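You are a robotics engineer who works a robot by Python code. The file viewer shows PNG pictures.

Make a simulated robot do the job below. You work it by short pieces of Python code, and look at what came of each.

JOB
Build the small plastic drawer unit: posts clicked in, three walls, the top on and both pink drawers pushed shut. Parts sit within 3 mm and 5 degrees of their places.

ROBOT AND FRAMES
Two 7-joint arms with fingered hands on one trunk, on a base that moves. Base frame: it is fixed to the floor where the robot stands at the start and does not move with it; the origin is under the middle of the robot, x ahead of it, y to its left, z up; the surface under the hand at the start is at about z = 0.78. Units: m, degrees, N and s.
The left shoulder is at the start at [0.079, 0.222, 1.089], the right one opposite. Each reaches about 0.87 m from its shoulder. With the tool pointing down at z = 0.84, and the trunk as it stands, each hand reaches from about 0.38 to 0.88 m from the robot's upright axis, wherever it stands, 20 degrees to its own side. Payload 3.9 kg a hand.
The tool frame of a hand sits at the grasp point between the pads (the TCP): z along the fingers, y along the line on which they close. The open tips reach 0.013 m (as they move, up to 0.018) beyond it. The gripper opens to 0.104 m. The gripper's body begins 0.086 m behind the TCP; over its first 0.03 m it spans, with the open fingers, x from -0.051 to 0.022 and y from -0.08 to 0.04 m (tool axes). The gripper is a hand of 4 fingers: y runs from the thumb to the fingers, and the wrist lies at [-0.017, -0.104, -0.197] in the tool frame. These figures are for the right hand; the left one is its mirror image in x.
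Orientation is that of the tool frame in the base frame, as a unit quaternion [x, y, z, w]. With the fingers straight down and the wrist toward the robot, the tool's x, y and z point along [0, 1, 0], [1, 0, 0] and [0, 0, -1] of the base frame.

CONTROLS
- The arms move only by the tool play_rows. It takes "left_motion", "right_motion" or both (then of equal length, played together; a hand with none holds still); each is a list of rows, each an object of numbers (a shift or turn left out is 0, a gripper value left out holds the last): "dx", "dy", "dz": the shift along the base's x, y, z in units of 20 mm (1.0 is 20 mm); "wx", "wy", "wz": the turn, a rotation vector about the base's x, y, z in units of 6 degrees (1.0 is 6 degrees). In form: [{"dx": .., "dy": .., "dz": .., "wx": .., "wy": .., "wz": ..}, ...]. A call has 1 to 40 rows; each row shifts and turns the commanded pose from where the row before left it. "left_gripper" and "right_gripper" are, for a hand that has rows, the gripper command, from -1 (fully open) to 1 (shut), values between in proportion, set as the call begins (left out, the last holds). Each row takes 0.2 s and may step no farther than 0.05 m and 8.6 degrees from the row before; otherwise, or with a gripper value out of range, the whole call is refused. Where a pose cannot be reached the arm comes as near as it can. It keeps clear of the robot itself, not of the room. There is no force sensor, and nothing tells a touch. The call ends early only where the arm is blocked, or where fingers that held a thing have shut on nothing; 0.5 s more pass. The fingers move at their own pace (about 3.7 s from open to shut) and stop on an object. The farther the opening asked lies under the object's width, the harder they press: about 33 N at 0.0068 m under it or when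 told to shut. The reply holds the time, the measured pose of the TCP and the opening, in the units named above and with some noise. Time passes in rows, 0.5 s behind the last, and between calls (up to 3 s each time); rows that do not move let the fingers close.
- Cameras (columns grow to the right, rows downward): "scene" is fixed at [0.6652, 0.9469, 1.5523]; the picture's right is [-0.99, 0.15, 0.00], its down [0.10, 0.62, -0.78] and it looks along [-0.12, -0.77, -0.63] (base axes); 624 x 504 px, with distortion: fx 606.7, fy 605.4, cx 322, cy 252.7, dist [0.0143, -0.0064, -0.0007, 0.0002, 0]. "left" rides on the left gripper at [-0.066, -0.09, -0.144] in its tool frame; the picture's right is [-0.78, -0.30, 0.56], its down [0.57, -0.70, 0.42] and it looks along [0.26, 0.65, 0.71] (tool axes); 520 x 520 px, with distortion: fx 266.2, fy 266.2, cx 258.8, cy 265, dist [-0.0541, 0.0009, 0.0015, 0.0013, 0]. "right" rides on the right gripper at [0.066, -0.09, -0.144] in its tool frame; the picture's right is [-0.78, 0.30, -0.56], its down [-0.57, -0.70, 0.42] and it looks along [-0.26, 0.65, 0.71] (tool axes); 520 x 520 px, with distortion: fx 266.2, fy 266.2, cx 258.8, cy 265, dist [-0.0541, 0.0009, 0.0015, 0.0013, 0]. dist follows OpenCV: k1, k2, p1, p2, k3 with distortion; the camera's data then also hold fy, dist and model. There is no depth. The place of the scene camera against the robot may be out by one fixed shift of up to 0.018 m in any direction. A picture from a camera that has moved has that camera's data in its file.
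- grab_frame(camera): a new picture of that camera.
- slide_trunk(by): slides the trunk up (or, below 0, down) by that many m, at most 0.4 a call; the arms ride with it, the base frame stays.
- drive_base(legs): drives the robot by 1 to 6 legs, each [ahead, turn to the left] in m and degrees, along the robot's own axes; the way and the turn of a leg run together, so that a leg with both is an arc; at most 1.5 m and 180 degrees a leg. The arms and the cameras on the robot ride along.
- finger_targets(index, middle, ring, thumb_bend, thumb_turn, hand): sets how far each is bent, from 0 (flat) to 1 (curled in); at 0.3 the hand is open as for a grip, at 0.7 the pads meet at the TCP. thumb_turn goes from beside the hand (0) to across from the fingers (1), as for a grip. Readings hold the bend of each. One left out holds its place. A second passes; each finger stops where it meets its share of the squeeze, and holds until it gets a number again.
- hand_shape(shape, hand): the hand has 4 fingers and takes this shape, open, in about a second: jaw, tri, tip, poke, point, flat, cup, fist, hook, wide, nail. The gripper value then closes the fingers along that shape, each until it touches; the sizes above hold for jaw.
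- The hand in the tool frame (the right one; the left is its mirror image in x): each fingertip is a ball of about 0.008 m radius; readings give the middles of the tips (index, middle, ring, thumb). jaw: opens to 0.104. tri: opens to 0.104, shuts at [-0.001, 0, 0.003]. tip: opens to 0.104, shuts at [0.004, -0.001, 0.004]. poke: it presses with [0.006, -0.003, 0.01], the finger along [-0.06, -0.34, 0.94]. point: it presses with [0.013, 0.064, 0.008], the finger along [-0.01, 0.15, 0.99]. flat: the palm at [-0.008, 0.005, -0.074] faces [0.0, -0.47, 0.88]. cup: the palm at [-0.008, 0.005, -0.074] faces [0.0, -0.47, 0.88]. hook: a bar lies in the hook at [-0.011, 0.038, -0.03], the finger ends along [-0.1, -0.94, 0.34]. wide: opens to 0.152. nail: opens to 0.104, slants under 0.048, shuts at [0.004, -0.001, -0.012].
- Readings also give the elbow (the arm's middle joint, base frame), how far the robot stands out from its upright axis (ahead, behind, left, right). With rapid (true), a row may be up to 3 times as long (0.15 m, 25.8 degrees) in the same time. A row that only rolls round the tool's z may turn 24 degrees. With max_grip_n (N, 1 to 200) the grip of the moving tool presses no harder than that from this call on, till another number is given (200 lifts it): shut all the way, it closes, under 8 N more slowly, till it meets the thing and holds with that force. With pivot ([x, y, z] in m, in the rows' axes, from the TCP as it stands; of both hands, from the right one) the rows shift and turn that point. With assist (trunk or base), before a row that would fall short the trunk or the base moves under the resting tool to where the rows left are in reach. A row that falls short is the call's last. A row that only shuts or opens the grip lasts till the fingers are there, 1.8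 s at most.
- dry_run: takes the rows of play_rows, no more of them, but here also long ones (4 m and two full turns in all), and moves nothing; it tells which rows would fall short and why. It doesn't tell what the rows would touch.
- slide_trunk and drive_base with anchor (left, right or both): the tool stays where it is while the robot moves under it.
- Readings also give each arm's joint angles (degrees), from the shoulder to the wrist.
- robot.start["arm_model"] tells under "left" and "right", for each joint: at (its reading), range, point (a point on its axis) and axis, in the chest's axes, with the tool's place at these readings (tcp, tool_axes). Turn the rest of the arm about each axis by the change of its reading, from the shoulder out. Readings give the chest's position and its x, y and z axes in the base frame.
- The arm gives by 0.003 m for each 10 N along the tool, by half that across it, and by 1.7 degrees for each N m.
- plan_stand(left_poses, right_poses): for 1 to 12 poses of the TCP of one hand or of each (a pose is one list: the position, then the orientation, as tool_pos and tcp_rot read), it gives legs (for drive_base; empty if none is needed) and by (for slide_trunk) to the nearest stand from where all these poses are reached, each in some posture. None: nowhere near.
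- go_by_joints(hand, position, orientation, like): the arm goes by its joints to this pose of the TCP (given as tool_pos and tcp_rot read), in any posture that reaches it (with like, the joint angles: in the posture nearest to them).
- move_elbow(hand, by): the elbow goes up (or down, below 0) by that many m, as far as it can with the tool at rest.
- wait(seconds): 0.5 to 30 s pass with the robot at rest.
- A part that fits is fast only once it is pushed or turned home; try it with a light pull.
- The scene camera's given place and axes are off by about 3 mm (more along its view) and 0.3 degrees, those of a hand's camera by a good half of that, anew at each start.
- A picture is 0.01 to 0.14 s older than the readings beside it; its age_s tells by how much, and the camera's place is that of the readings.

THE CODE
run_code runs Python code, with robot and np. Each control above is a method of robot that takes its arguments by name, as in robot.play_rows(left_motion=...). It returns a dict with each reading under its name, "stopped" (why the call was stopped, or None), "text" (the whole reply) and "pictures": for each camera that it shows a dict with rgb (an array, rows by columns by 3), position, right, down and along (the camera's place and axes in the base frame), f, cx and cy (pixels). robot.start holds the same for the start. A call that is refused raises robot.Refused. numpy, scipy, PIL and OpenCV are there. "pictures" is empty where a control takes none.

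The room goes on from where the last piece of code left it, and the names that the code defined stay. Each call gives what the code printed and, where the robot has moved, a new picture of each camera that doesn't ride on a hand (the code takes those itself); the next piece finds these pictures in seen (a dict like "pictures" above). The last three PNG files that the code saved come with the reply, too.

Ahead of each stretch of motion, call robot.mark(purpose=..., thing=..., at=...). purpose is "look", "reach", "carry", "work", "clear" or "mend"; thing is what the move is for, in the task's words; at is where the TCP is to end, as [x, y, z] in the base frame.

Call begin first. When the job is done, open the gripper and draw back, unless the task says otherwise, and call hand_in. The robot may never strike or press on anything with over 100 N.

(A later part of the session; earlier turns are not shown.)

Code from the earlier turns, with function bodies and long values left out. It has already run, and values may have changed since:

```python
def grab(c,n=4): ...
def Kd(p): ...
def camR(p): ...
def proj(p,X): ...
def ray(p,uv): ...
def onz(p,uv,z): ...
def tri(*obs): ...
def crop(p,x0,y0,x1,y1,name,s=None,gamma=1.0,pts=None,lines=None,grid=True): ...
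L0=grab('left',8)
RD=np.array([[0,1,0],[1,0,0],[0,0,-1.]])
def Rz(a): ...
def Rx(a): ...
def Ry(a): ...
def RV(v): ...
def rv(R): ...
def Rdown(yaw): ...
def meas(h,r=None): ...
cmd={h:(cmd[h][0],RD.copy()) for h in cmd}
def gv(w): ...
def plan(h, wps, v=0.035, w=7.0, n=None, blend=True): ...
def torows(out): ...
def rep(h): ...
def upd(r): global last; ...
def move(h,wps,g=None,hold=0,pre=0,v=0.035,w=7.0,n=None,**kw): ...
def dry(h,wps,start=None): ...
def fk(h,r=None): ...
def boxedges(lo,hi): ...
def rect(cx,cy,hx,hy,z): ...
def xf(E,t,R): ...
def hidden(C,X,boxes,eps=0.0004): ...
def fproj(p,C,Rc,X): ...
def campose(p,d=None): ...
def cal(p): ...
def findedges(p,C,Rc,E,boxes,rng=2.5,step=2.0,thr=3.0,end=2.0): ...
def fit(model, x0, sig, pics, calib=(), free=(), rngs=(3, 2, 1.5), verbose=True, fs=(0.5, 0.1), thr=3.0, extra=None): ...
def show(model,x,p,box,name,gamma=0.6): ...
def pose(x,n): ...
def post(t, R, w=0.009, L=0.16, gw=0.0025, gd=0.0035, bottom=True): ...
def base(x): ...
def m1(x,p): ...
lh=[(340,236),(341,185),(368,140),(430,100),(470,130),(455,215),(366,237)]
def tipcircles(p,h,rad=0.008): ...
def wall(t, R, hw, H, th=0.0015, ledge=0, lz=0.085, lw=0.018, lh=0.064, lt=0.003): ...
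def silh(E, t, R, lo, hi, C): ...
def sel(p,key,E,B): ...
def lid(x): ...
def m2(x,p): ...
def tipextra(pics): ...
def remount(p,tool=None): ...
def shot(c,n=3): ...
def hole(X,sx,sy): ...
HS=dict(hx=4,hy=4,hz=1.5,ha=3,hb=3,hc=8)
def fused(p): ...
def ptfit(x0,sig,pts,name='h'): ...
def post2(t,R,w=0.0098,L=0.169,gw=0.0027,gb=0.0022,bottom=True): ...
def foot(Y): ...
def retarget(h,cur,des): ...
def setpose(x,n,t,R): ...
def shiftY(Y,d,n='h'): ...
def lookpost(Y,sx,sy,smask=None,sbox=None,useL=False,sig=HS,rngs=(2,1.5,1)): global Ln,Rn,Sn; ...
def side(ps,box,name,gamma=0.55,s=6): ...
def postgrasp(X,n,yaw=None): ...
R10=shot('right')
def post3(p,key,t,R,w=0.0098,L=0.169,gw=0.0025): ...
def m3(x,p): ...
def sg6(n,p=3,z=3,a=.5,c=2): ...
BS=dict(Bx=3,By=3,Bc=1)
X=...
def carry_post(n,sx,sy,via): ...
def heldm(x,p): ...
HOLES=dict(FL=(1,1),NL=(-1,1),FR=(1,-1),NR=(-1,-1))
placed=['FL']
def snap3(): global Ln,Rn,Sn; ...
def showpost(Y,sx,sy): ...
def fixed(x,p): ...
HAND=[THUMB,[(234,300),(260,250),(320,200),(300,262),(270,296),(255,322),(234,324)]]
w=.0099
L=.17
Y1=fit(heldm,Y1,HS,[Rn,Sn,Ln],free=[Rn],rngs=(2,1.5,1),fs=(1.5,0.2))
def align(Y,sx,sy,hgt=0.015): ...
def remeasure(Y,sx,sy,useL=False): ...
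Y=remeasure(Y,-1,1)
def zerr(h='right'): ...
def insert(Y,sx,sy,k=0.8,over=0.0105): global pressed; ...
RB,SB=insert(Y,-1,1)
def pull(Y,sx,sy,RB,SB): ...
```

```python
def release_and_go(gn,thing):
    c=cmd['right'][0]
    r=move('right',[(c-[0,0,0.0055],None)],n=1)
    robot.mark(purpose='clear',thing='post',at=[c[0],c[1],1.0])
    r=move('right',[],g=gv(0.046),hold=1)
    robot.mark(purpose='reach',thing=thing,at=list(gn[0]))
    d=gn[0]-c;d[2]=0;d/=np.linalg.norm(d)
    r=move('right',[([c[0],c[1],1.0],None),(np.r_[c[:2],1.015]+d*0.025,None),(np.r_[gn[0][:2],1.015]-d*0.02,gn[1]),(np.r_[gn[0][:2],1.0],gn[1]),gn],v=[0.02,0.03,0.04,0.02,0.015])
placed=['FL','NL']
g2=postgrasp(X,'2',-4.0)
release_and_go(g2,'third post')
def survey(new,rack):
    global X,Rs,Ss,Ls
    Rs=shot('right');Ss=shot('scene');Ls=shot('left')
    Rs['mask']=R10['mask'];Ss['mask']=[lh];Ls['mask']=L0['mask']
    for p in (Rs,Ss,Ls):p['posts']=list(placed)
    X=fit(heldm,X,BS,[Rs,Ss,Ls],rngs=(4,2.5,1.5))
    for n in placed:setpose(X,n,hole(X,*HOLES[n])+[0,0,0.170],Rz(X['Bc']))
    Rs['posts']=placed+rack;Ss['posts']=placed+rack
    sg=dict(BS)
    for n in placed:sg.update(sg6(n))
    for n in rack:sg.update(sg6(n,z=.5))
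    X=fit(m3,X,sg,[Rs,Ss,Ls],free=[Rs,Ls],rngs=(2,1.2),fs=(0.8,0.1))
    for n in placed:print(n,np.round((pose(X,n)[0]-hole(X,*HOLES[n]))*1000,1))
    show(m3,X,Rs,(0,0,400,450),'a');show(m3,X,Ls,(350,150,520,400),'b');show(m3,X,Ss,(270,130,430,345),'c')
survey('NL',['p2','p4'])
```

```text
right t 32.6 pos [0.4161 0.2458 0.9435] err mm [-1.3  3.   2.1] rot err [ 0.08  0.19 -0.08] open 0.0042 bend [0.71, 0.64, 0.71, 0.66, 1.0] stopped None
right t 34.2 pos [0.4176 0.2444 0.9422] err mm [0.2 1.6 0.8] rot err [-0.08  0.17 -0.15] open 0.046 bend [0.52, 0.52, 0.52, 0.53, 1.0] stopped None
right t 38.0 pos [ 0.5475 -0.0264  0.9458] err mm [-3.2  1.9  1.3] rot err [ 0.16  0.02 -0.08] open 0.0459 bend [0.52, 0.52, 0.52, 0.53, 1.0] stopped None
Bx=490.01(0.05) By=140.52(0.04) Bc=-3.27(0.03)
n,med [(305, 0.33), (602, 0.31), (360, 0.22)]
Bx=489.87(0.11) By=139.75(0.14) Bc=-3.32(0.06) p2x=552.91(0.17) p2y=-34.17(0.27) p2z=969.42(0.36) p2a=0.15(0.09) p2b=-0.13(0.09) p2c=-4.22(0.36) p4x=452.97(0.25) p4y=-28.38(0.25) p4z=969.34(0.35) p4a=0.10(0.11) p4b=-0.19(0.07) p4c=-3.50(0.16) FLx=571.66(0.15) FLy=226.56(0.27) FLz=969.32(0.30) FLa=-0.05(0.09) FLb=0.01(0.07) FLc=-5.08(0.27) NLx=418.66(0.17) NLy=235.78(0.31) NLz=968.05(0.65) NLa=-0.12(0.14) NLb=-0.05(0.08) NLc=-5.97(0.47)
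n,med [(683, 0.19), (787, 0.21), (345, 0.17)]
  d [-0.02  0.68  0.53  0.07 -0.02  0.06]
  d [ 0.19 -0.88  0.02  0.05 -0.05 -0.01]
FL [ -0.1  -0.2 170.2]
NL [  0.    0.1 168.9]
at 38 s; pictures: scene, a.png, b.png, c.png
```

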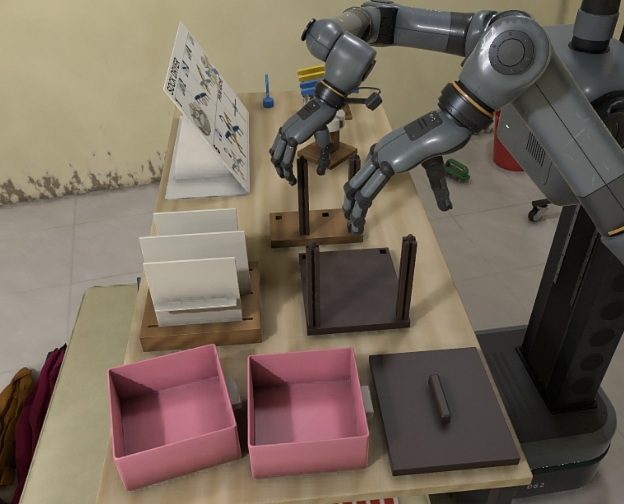

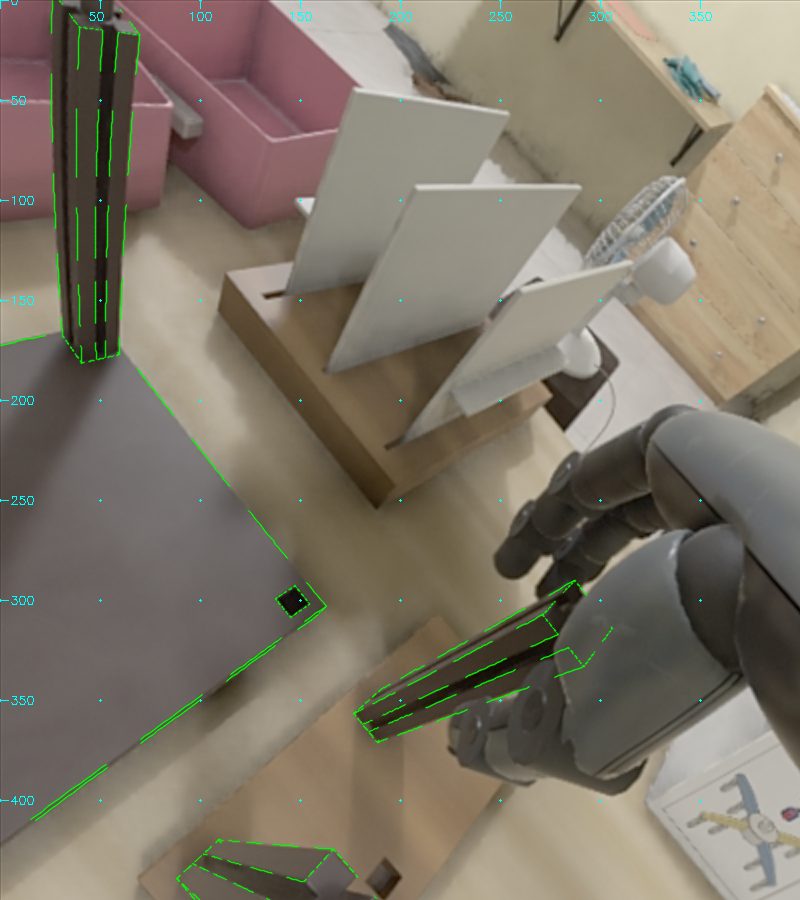

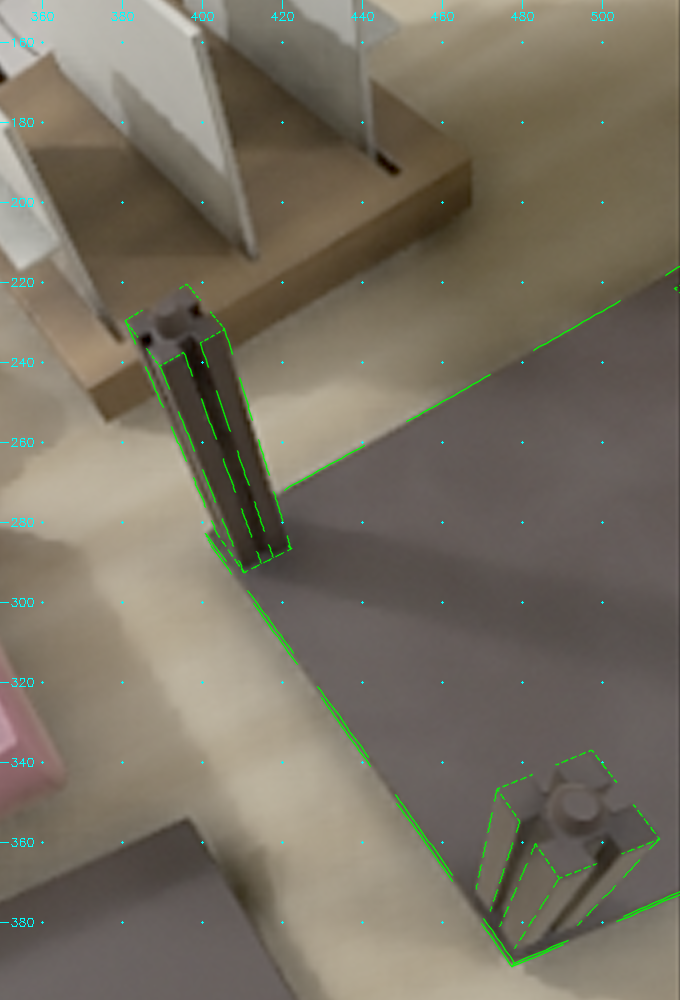

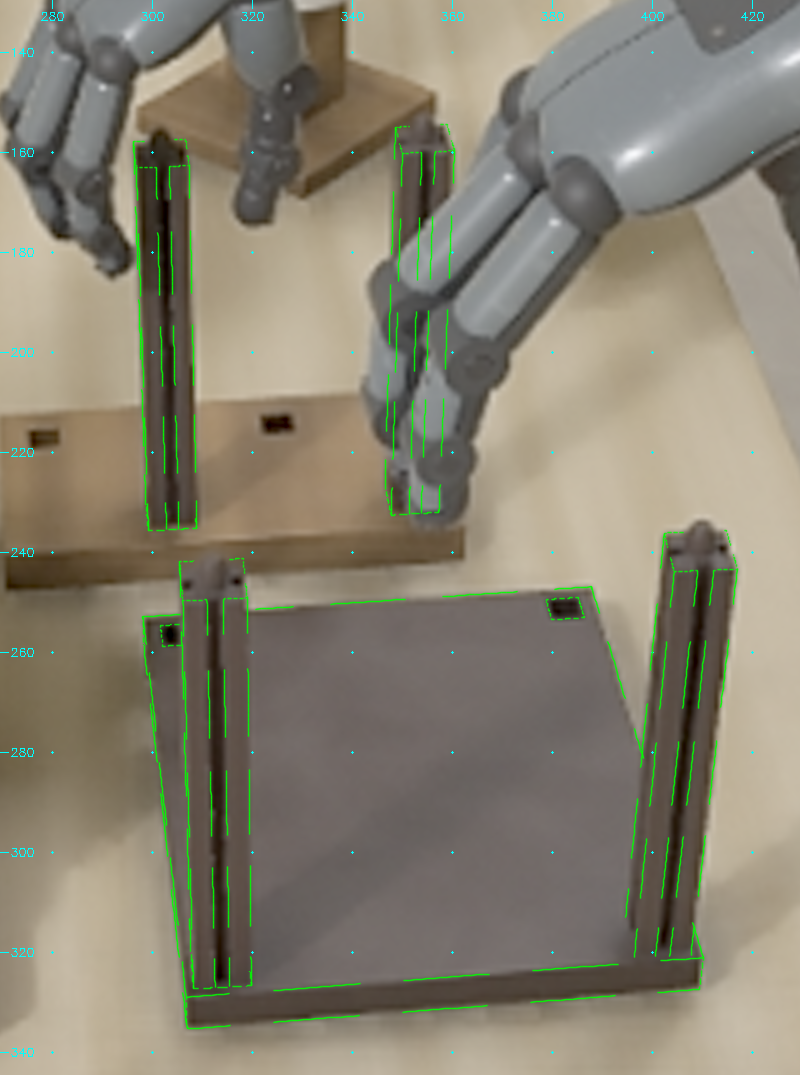

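```python
print(fk('right')[0]-cmd['right'][0])
def carry_post(n,sx,sy,thing):
    g=cmd['right']
    r=move('right',[],g=1,hold=1)
    print(r['right_fingertips'])
    yaw=rv(g[1]@RD.T)[2]-20.5
    cur=(np.array([X[f'p{n}x']/1000,X[f'p{n}y']/1000-0.004,0.9695]),RV([0.5,2.0,0])@Rz(yaw))
    des=(hole(X,sx,sy)+[0,0,0.170+0.019],Rz(X['Bc']))
    tg=retarget('right',cur,des)
    robot.mark(purpose='carry',thing=thing,at=list(tg[0]-[0,0,0.019]))
    d=tg[0]-g[0];d[2]=0
    r=move('right',[(g[0]+[0,0,0.024],None),(g[0]+d*0.2+[0,0,0.034],None),(tg[0]-d*0.15+[0,0,0.012],tg[1]),tg],v=[0.012,0.02,0.025,0.012])
    print(r['right_fingertips'])
    Y=dict(X);setpose(Y,'h',*des);return Y
Y=carry_post('2',1,-1,'third post')
snap3();showpost(Y,1,-1);show(heldm,Y,Ln,(420,90,520,260),'b')
```

```text
[-0.002   0.0015  0.001 ]
right t 40.7 pos [ 0.5477 -0.0264  0.9459] err mm [-3.   1.9  1.4] rot err [ 0.02 -0.16 -0.08] open 0.0085 bend [0.72, 0.64, 0.71, 0.65, 1.0] stopped None
[[0.0056, 0.0034, 0.0016], [-0.0111, 0.016, 0.0035], [-0.0294, 0.0061, -0.001], [0.0001, -0.0133, 0.0017]]
right t 43.0 pos [0.5592 0.0531 0.9637] err mm [-0.5 -0.3  0.7] rot err [-0.15  0.19 -0.19] open 0.0041 bend [0.72, 0.63, 0.71, 0.66, 1.0] stopped None
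[[0.0069, 0.0004, 0.0019], [-0.0114, 0.0169, 0.0048], [-0.0294, 0.0026, 0.0003], [-0.0011, -0.0125, 0.0008]]
at 43 s; pictures: scene, a.png, c.png, b.png
```

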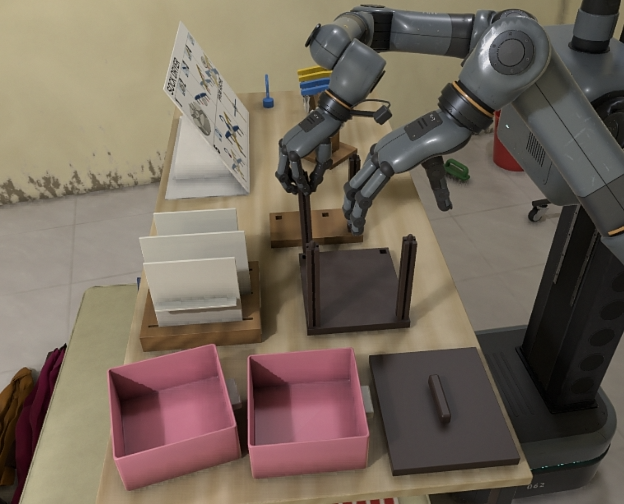

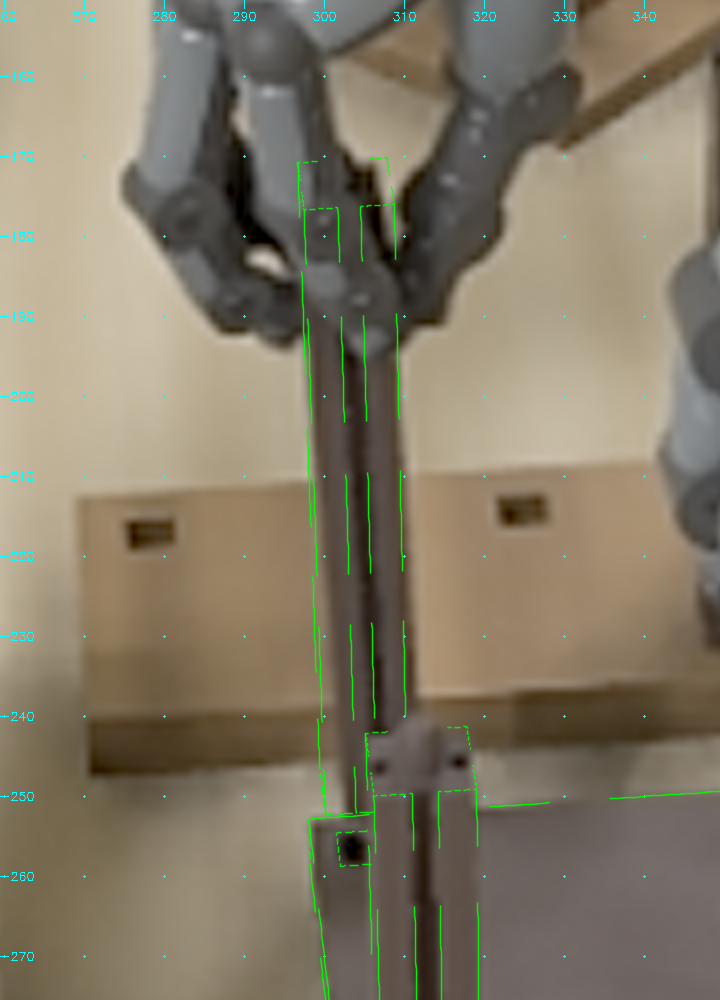

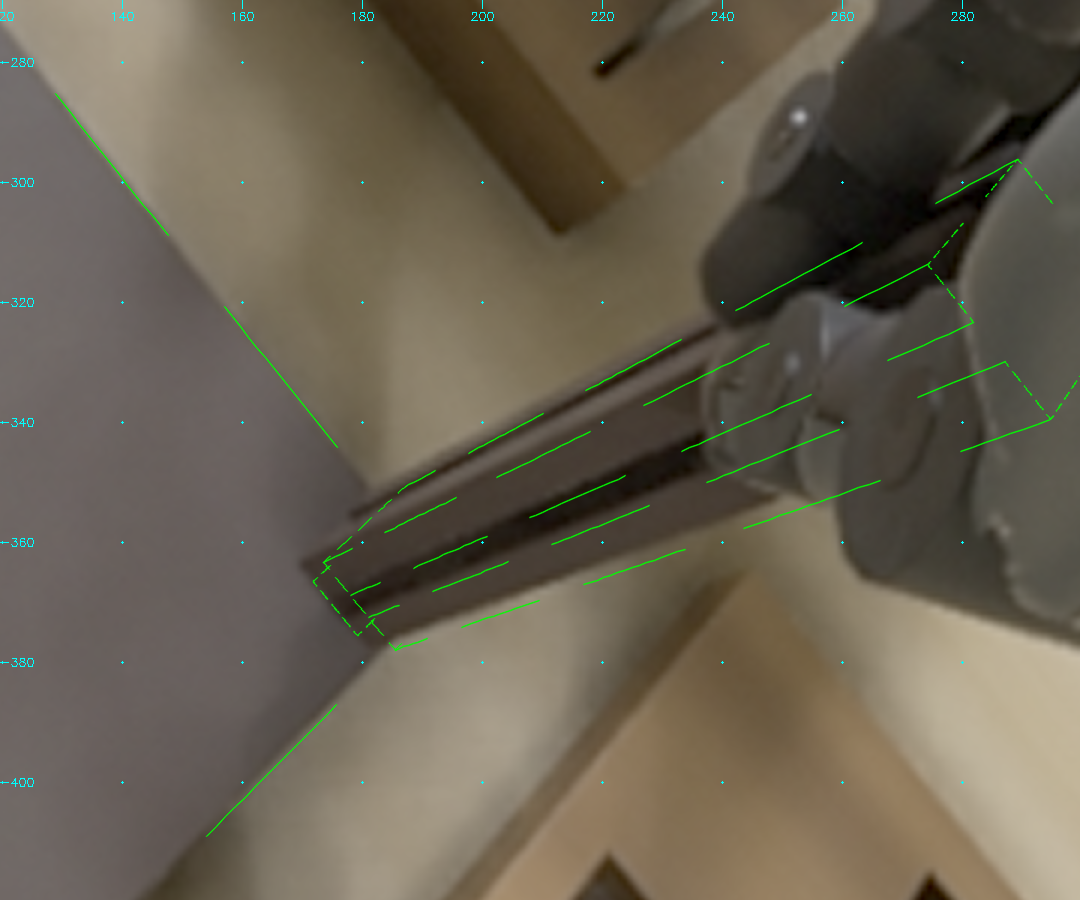

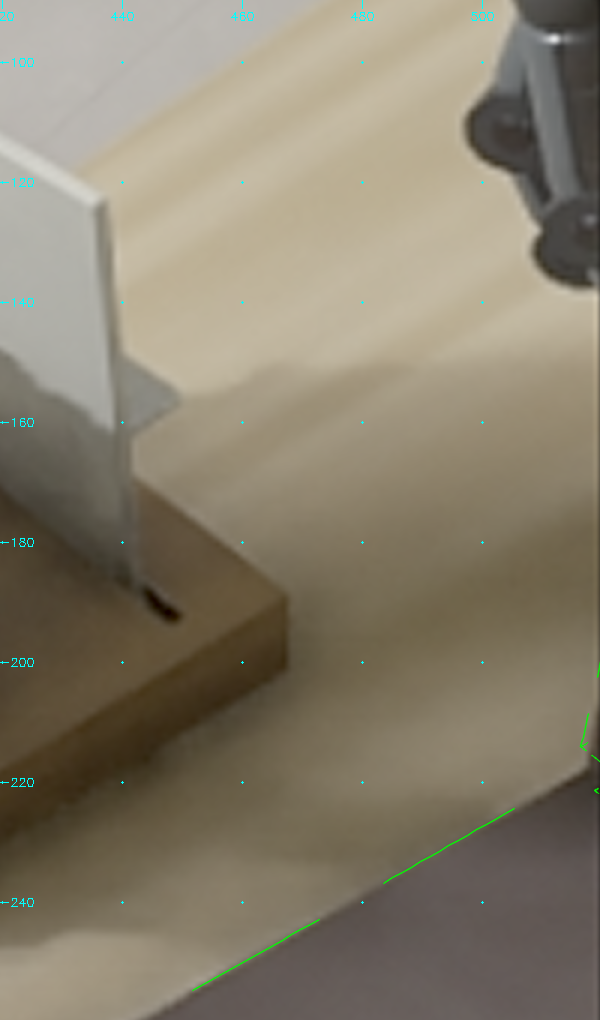

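```python
Rn['mask']=HAND
Sn['mask']=[lh,[(270,150),(335,150),(335,195),(312,200),(270,200)]]
def measure_post(Y,PT,sx,sy):
    Y1=ptfit(Y,HS,PT)
    fit(fixed,Y1,{},[Rn],free=[Rn],rngs=(4,2,1.2),fs=(1.5,0.2))
    Y1=ptfit(Y,HS,PT)
    Y1=fit(heldm,Y1,dict(HS,hz=.7),[Rn,Sn],free=[Rn],rngs=(2,1.5,1),fs=(1.5,0.2))
    print(foot(Y1)-hole(Y1,sx,sy))
    showpost(Y1,sx,sy);return Y1
PT=[(Rn,(-w,-w,-L),(182.5,377.3)),(Rn,(-w,w,-L),(169.7,363.5)),(Sn,(w,w,-L),(302.2,253)),(Sn,(-w,w,-.05),(309.3,200)),(Rn,(-w,w,0),(277,309))]
Y1=measure_post(Y,PT,1,-1)
```

```text
{'hx': np.float64(564.42), 'hy': np.float64(45.09), 'hz': np.float64(989.03), 'ha': np.float64(0.71), 'hb': np.float64(2.07), 'hc': np.float64(-0.25)} [-0.1  0.1  0.  -0.1 -0.   0.1 -0.4 -0.4 -0.2  0.1]

n,med [(384, 0.24)]
  d [-0.79  1.97  0.62 -0.1  -0.15 -0.07]
{'hx': np.float64(563.39), 'hy': np.float64(44.16), 'hz': np.float64(988.24), 'ha': np.float64(0.71), 'hb': np.float64(1.79), 'hc': np.float64(-0.39)} [-0.   0.1  0.1 -0.1  0.   0.1 -0.1 -0.3 -0.1  0. ]
hx=563.06(0.34) hy=43.41(0.45) hz=988.51(0.50) ha=0.99(0.15) hb=2.12(0.17) hc=-3.19(0.38)
n,med [(520, 0.21), (683, 0.22)]
  d [-0.83  1.87  0.65 -0.09 -0.16 -0.06]
[-0.0044  0.0025  0.0196]
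at 43 s; pictures: a.png, c.png
```

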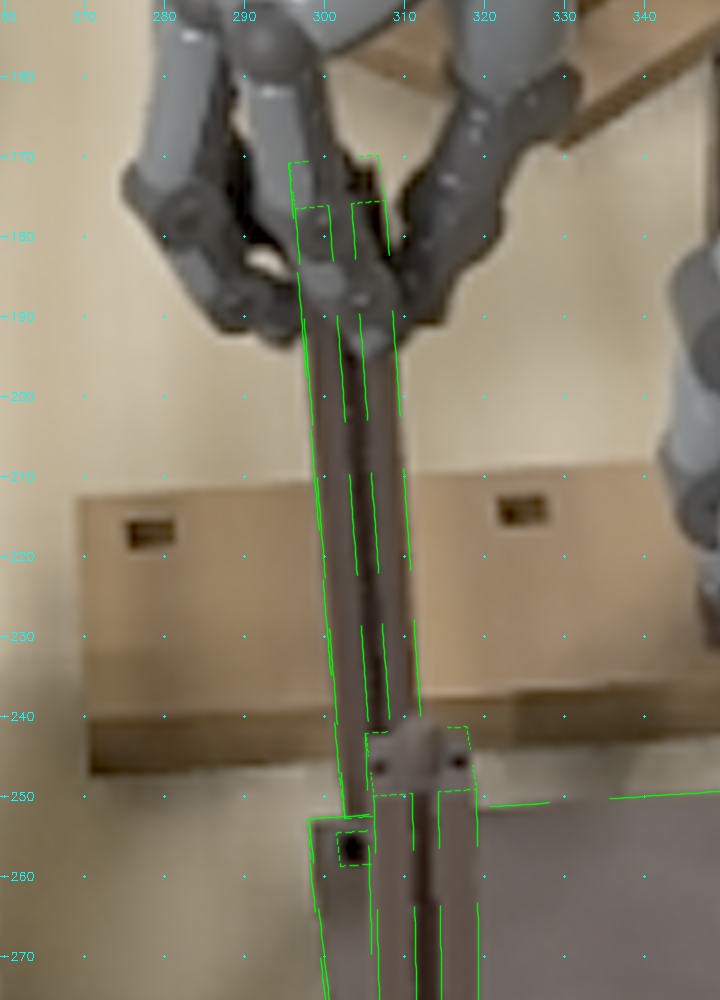

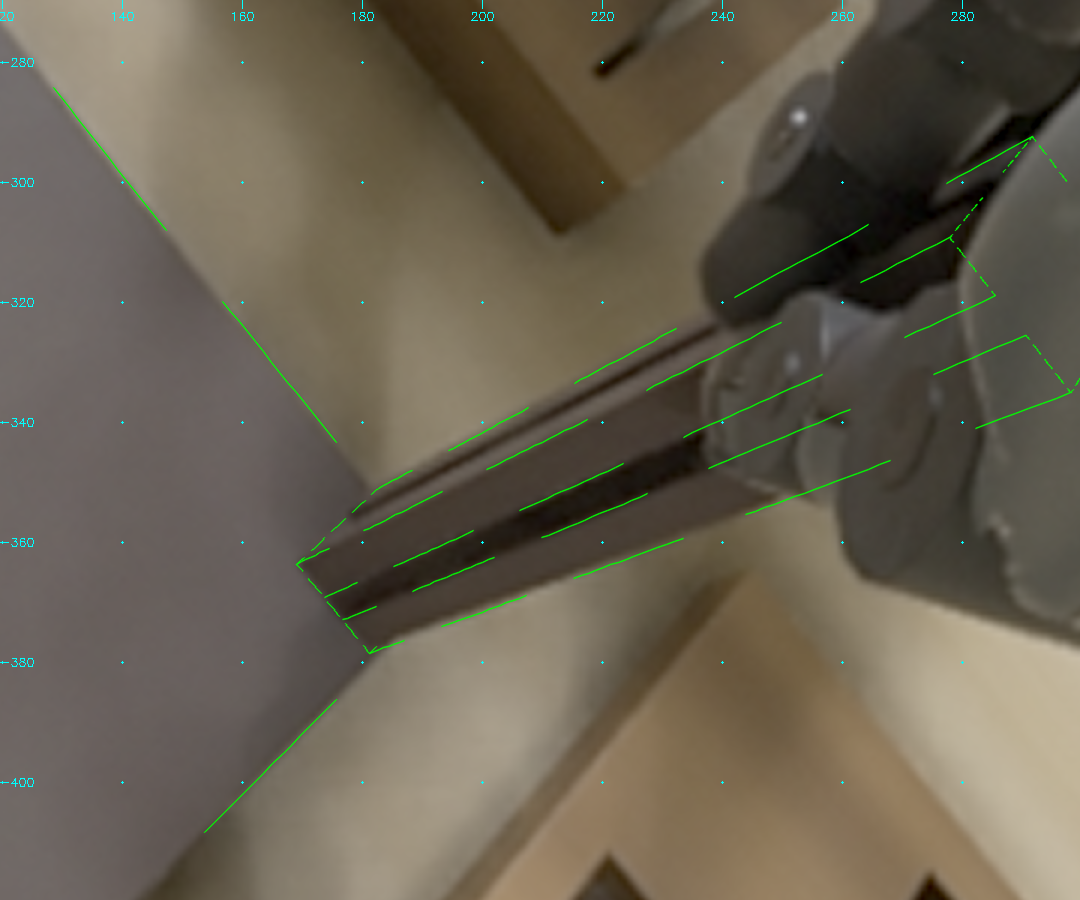

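```python
Y=align(Y1,1,-1)
Y=remeasure(Y,1,-1)
if np.linalg.norm((foot(Y)-hole(Y,1,-1))[:2])<0.0025:
    RB,SB=insert(Y,1,-1)
```

```text
right t 43.7 pos [0.5576 0.0541 0.9595] err mm [-1.1  0.7  1.2] rot err [-0.04 -0.03  0.04] open 0.0035 bend [0.72, 0.63, 0.71, 0.66, 1.0] stopped None
[[0.0069, 0.0004, 0.0019], [-0.0114, 0.0169, 0.0048], [-0.0294, 0.0026, 0.0003], [-0.0011, -0.0125, 0.0008]]
hx=560.95(0.33) hy=44.07(0.41) hz=984.13(0.61) ha=-0.44(0.14) hb=-0.26(0.17) hc=-4.80(0.57)
n,med [(494, 0.22), (680, 0.22)]
  d [-0.71  1.66 -0.02 -0.07 -0.15 -0.07]
foot-hole [ 0.6 -1.  15. ]
right t 44.7 pos [0.5551 0.0562 0.9531] err mm [-3.2  2.   5.9] rot err [ 0.18 -0.33 -0.11] open 0.0042 bend [0.72, 0.64, 0.71, 0.66, 1.0] stopped None
[[0.0069, 0.0004, 0.0019], [-0.0106, 0.0161, 0.0043], [-0.0294, 0.0026, 0.0003], [-0.0011, -0.0125, 0.0008]] load mm 5.431289140089168
at 45 s; pictures: scene, c.png, a.png, b.png
```

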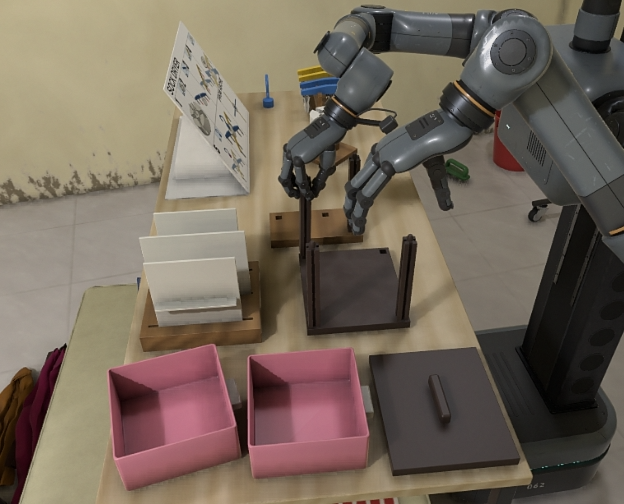

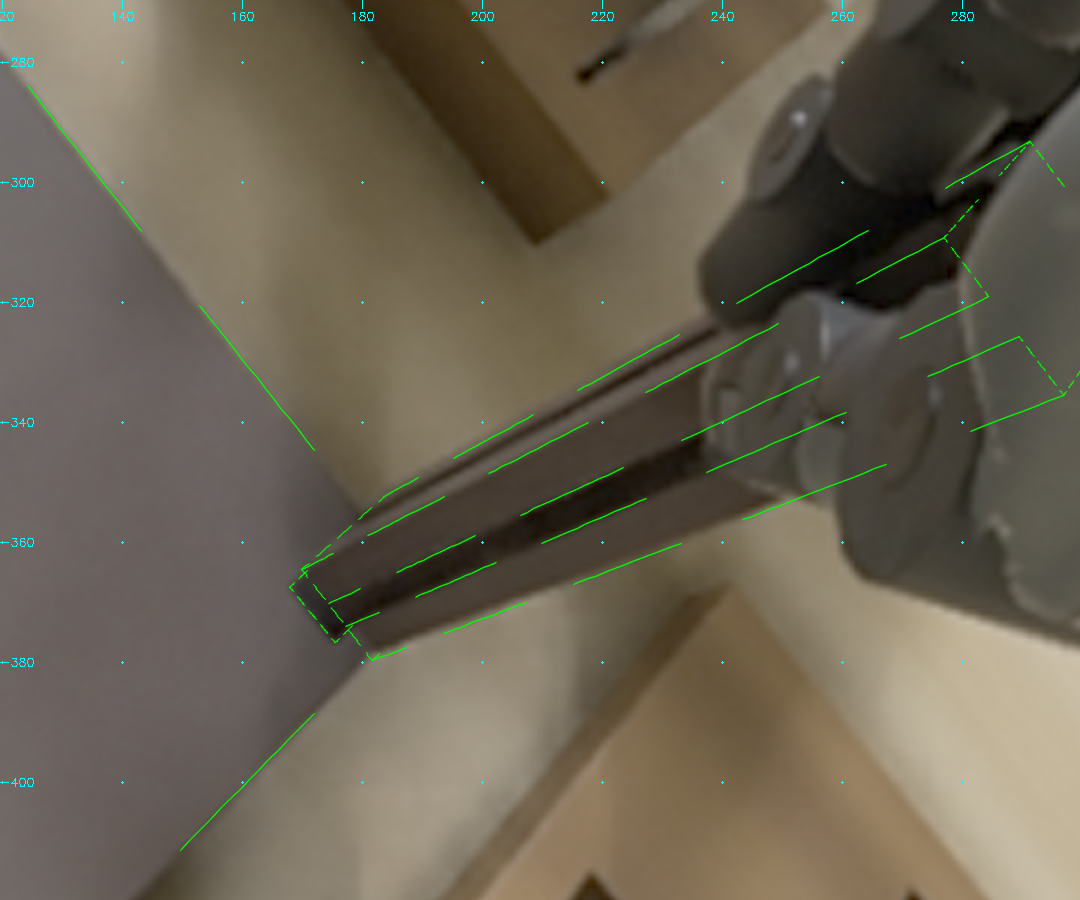

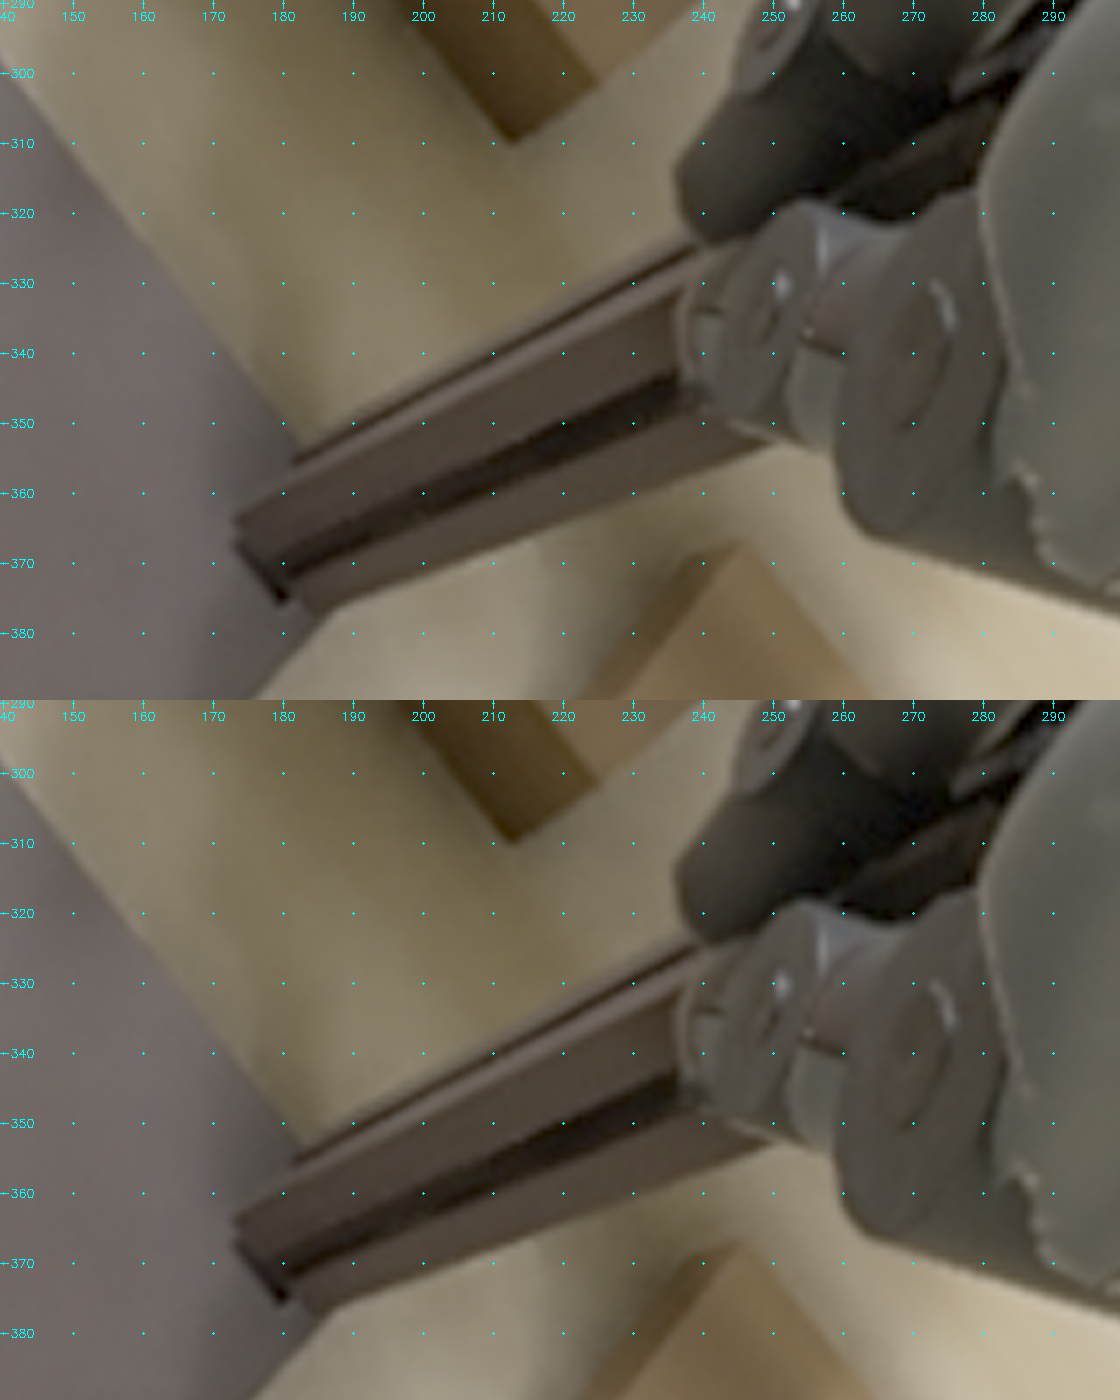

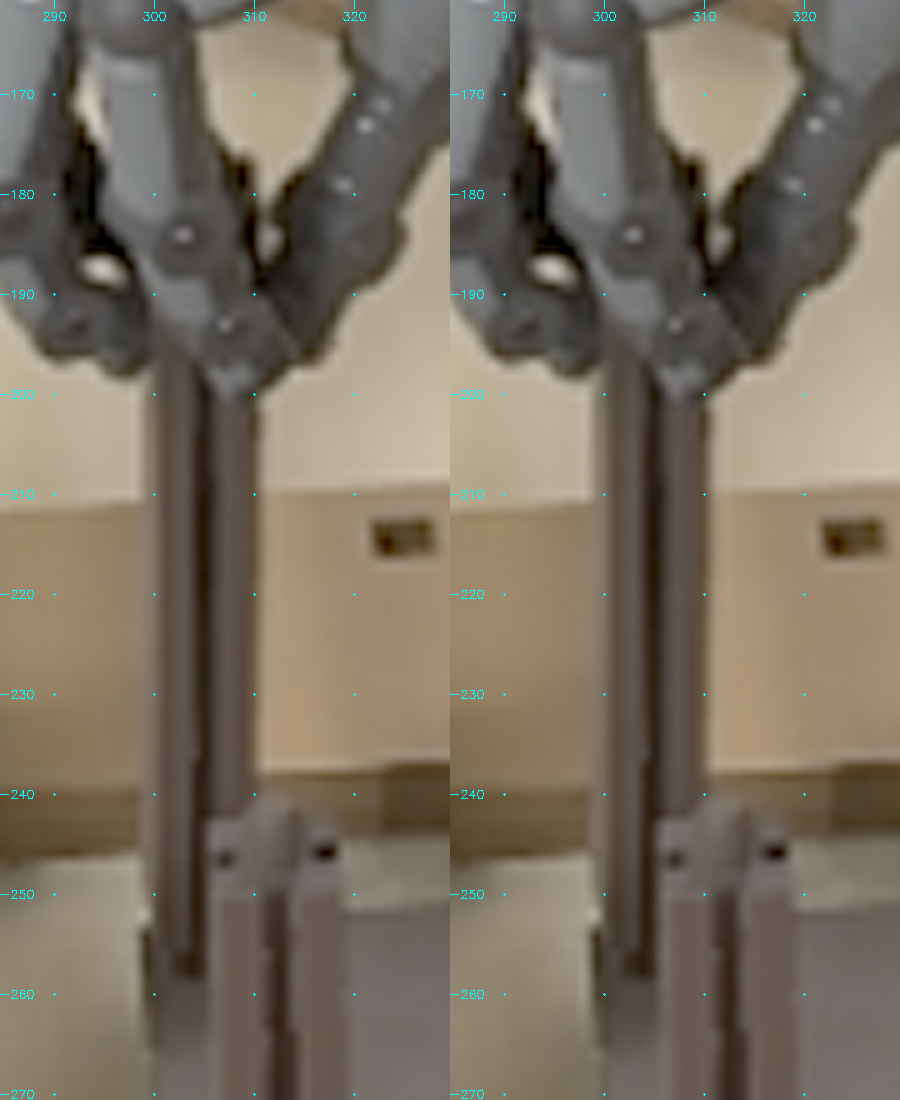

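```python
Yb=dict(Y);Yb['hz']-=4.5;Yb['hx']-=2;Yb['hb']-=1.2
Yb=remeasure(Yb,1,-1)
Yb=fit(heldm,Yb,dict(HS,Bx=2,By=2,Bc=.5,hz=1),[Rn,Sn],free=[Rn],rngs=(2,1.5,1),fs=(1.5,0.2))
print('foot-hole',np.round((foot(Yb)-hole(Yb,1,-1))*1000,1));showpost(Yb,1,-1)
show(heldm,Yb,Rn,(155,340,205,395),'b')
print(fk('right')[0]-cmd['right'][0])
```

```text
hx=557.89(0.34) hy=45.34(0.40) hz=979.75(0.56) ha=-0.47(0.14) hb=-1.35(0.17) hc=-6.03(0.49)
n,med [(502, 0.21), (646, 0.24)]
  d [-0.01  1.88  0.37 -0.13 -0.17 -0.11]
foot-hole [ 0.8  0.1 10.7]
Bx=490.04(0.09) By=139.67(0.14) Bc=-3.41(0.06) hx=557.78(0.35) hy=45.15(0.46) hz=979.61(0.66) ha=-0.30(0.15) hb=-0.84(0.18) hc=-7.77(0.35)
n,med [(482, 0.19), (700, 0.22)]
  d [ 0.07  1.36  0.62 -0.02 -0.19 -0.1 ]
foot-hole [-0.9  0.6 10.5]
[-0.003   0.0024  0.0066]
at 45 s; pictures: a.png, c.png, b.png
```

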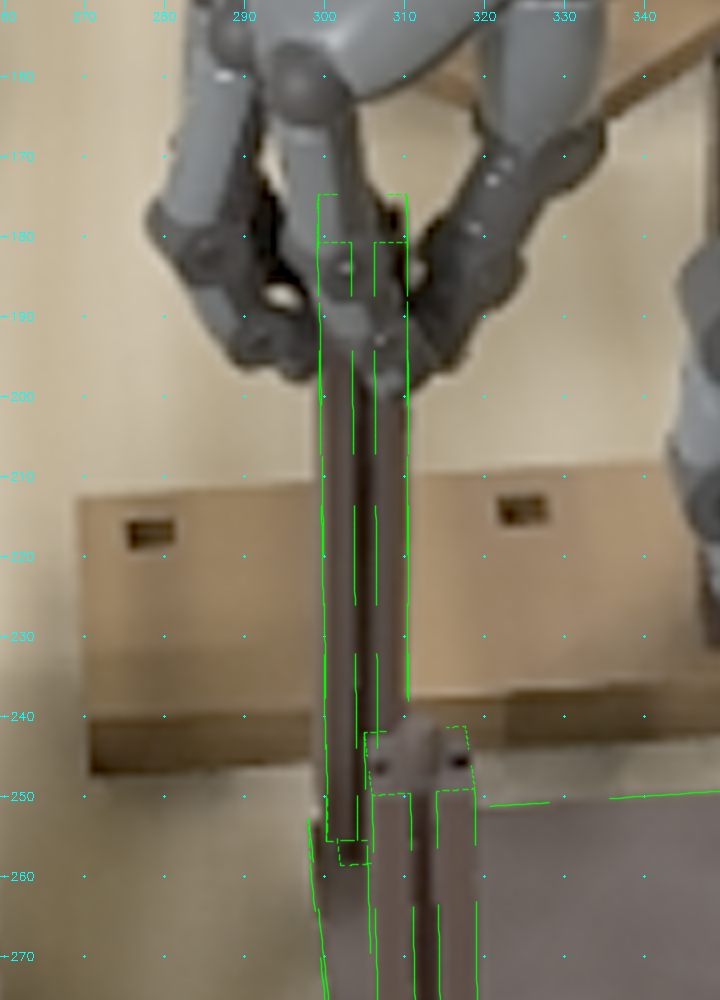

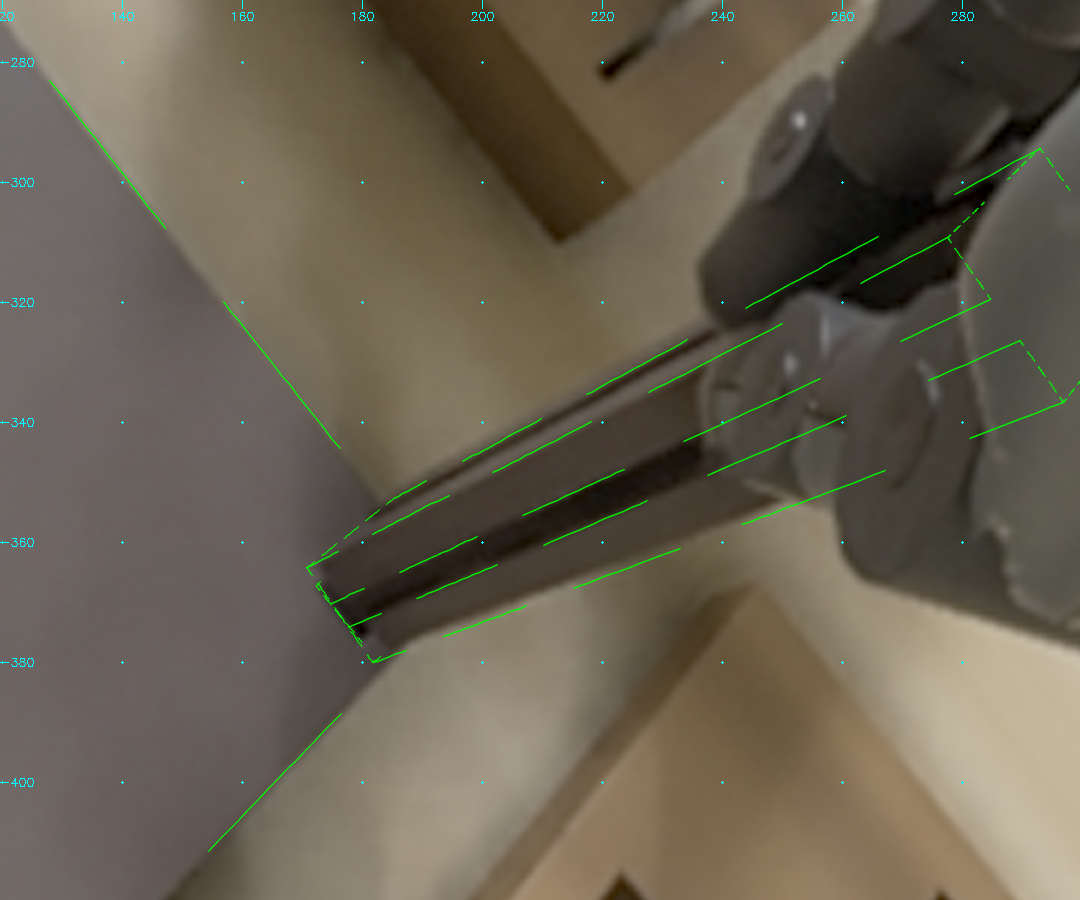

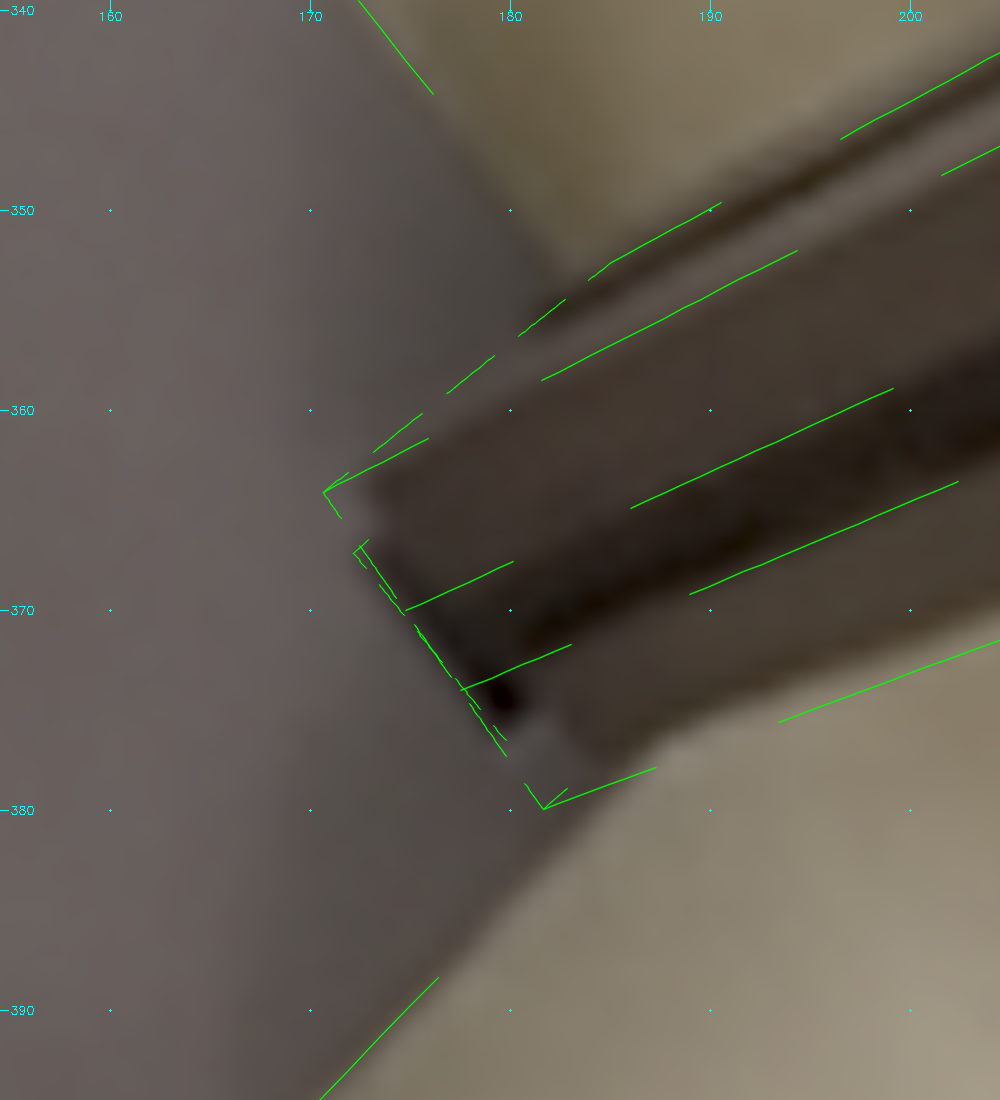

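```python
c=cmd['right'][0]
robot.mark(purpose='mend',thing='third post',at=list(c+[-0.0015,0,0.007]))
r=move('right',[(c+[-0.0015,-0.0003,0.0075],None)],n=2)
def post3(p,key,t,R,w=0.0098,L=0.169,gw=0.0025):
    if key+'v' not in p:
        o=R.T@(p['position']-t);o=o[:2]/np.linalg.norm(o[:2]);p[key+'v']=[k for k in range(4) if (Rz(90*k)[:2,0]@o)>0.5]
    G=[]
    for k in p[key+'v']:
        Q=Rz(90*k)
        for s in (gw,-gw,w,-w): G.append((Q@np.array([w,s,0]),Q@np.array([w,s,-L])))
        if key!='kh':G.append((Q@np.array([w,w,-L]),Q@np.array([w,-w,-L])))
    for sx in (1,-1):
        for sy in (1,-1):
            c=np.array([sx*w,sy*w,0]);G+=[(c,np.array([sx*gw,sy*w,0])),(c,np.array([sx*w,sy*gw,0]))]
    return list(xf(G,t,R)),post(t,R,w,L)[1]
Yb=dict(Y);Yb['hz']-=3.5;Yb['hx']-=1.5;Yb['hy']+=.5;Yb['hc']=-3.5
Yb=remeasure(Yb,1,-1)
show(heldm,Yb,Rn,(155,340,205,395),'b')
```

```text
right t 45.7 pos [0.5542 0.0548 0.9549] err mm [-2.6  0.9  0.2] rot err [-0.04 -0.04 -0.03] open 0.0039 bend [0.72, 0.64, 0.71, 0.66, 1.0] stopped None
hx=558.32(0.39) hy=45.27(0.42) hz=980.61(0.70) ha=-0.65(0.16) hb=-1.04(0.22) hc=-3.19(0.72)
n,med [(489, 0.22), (577, 0.24)]
  d [-0.72  1.03 -0.12 -0.12 -0.13 -0.05]
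foot-hole [ 0.3 -0.5 11.6]
at 46 s; pictures: scene, a.png, c.png, b.png
```

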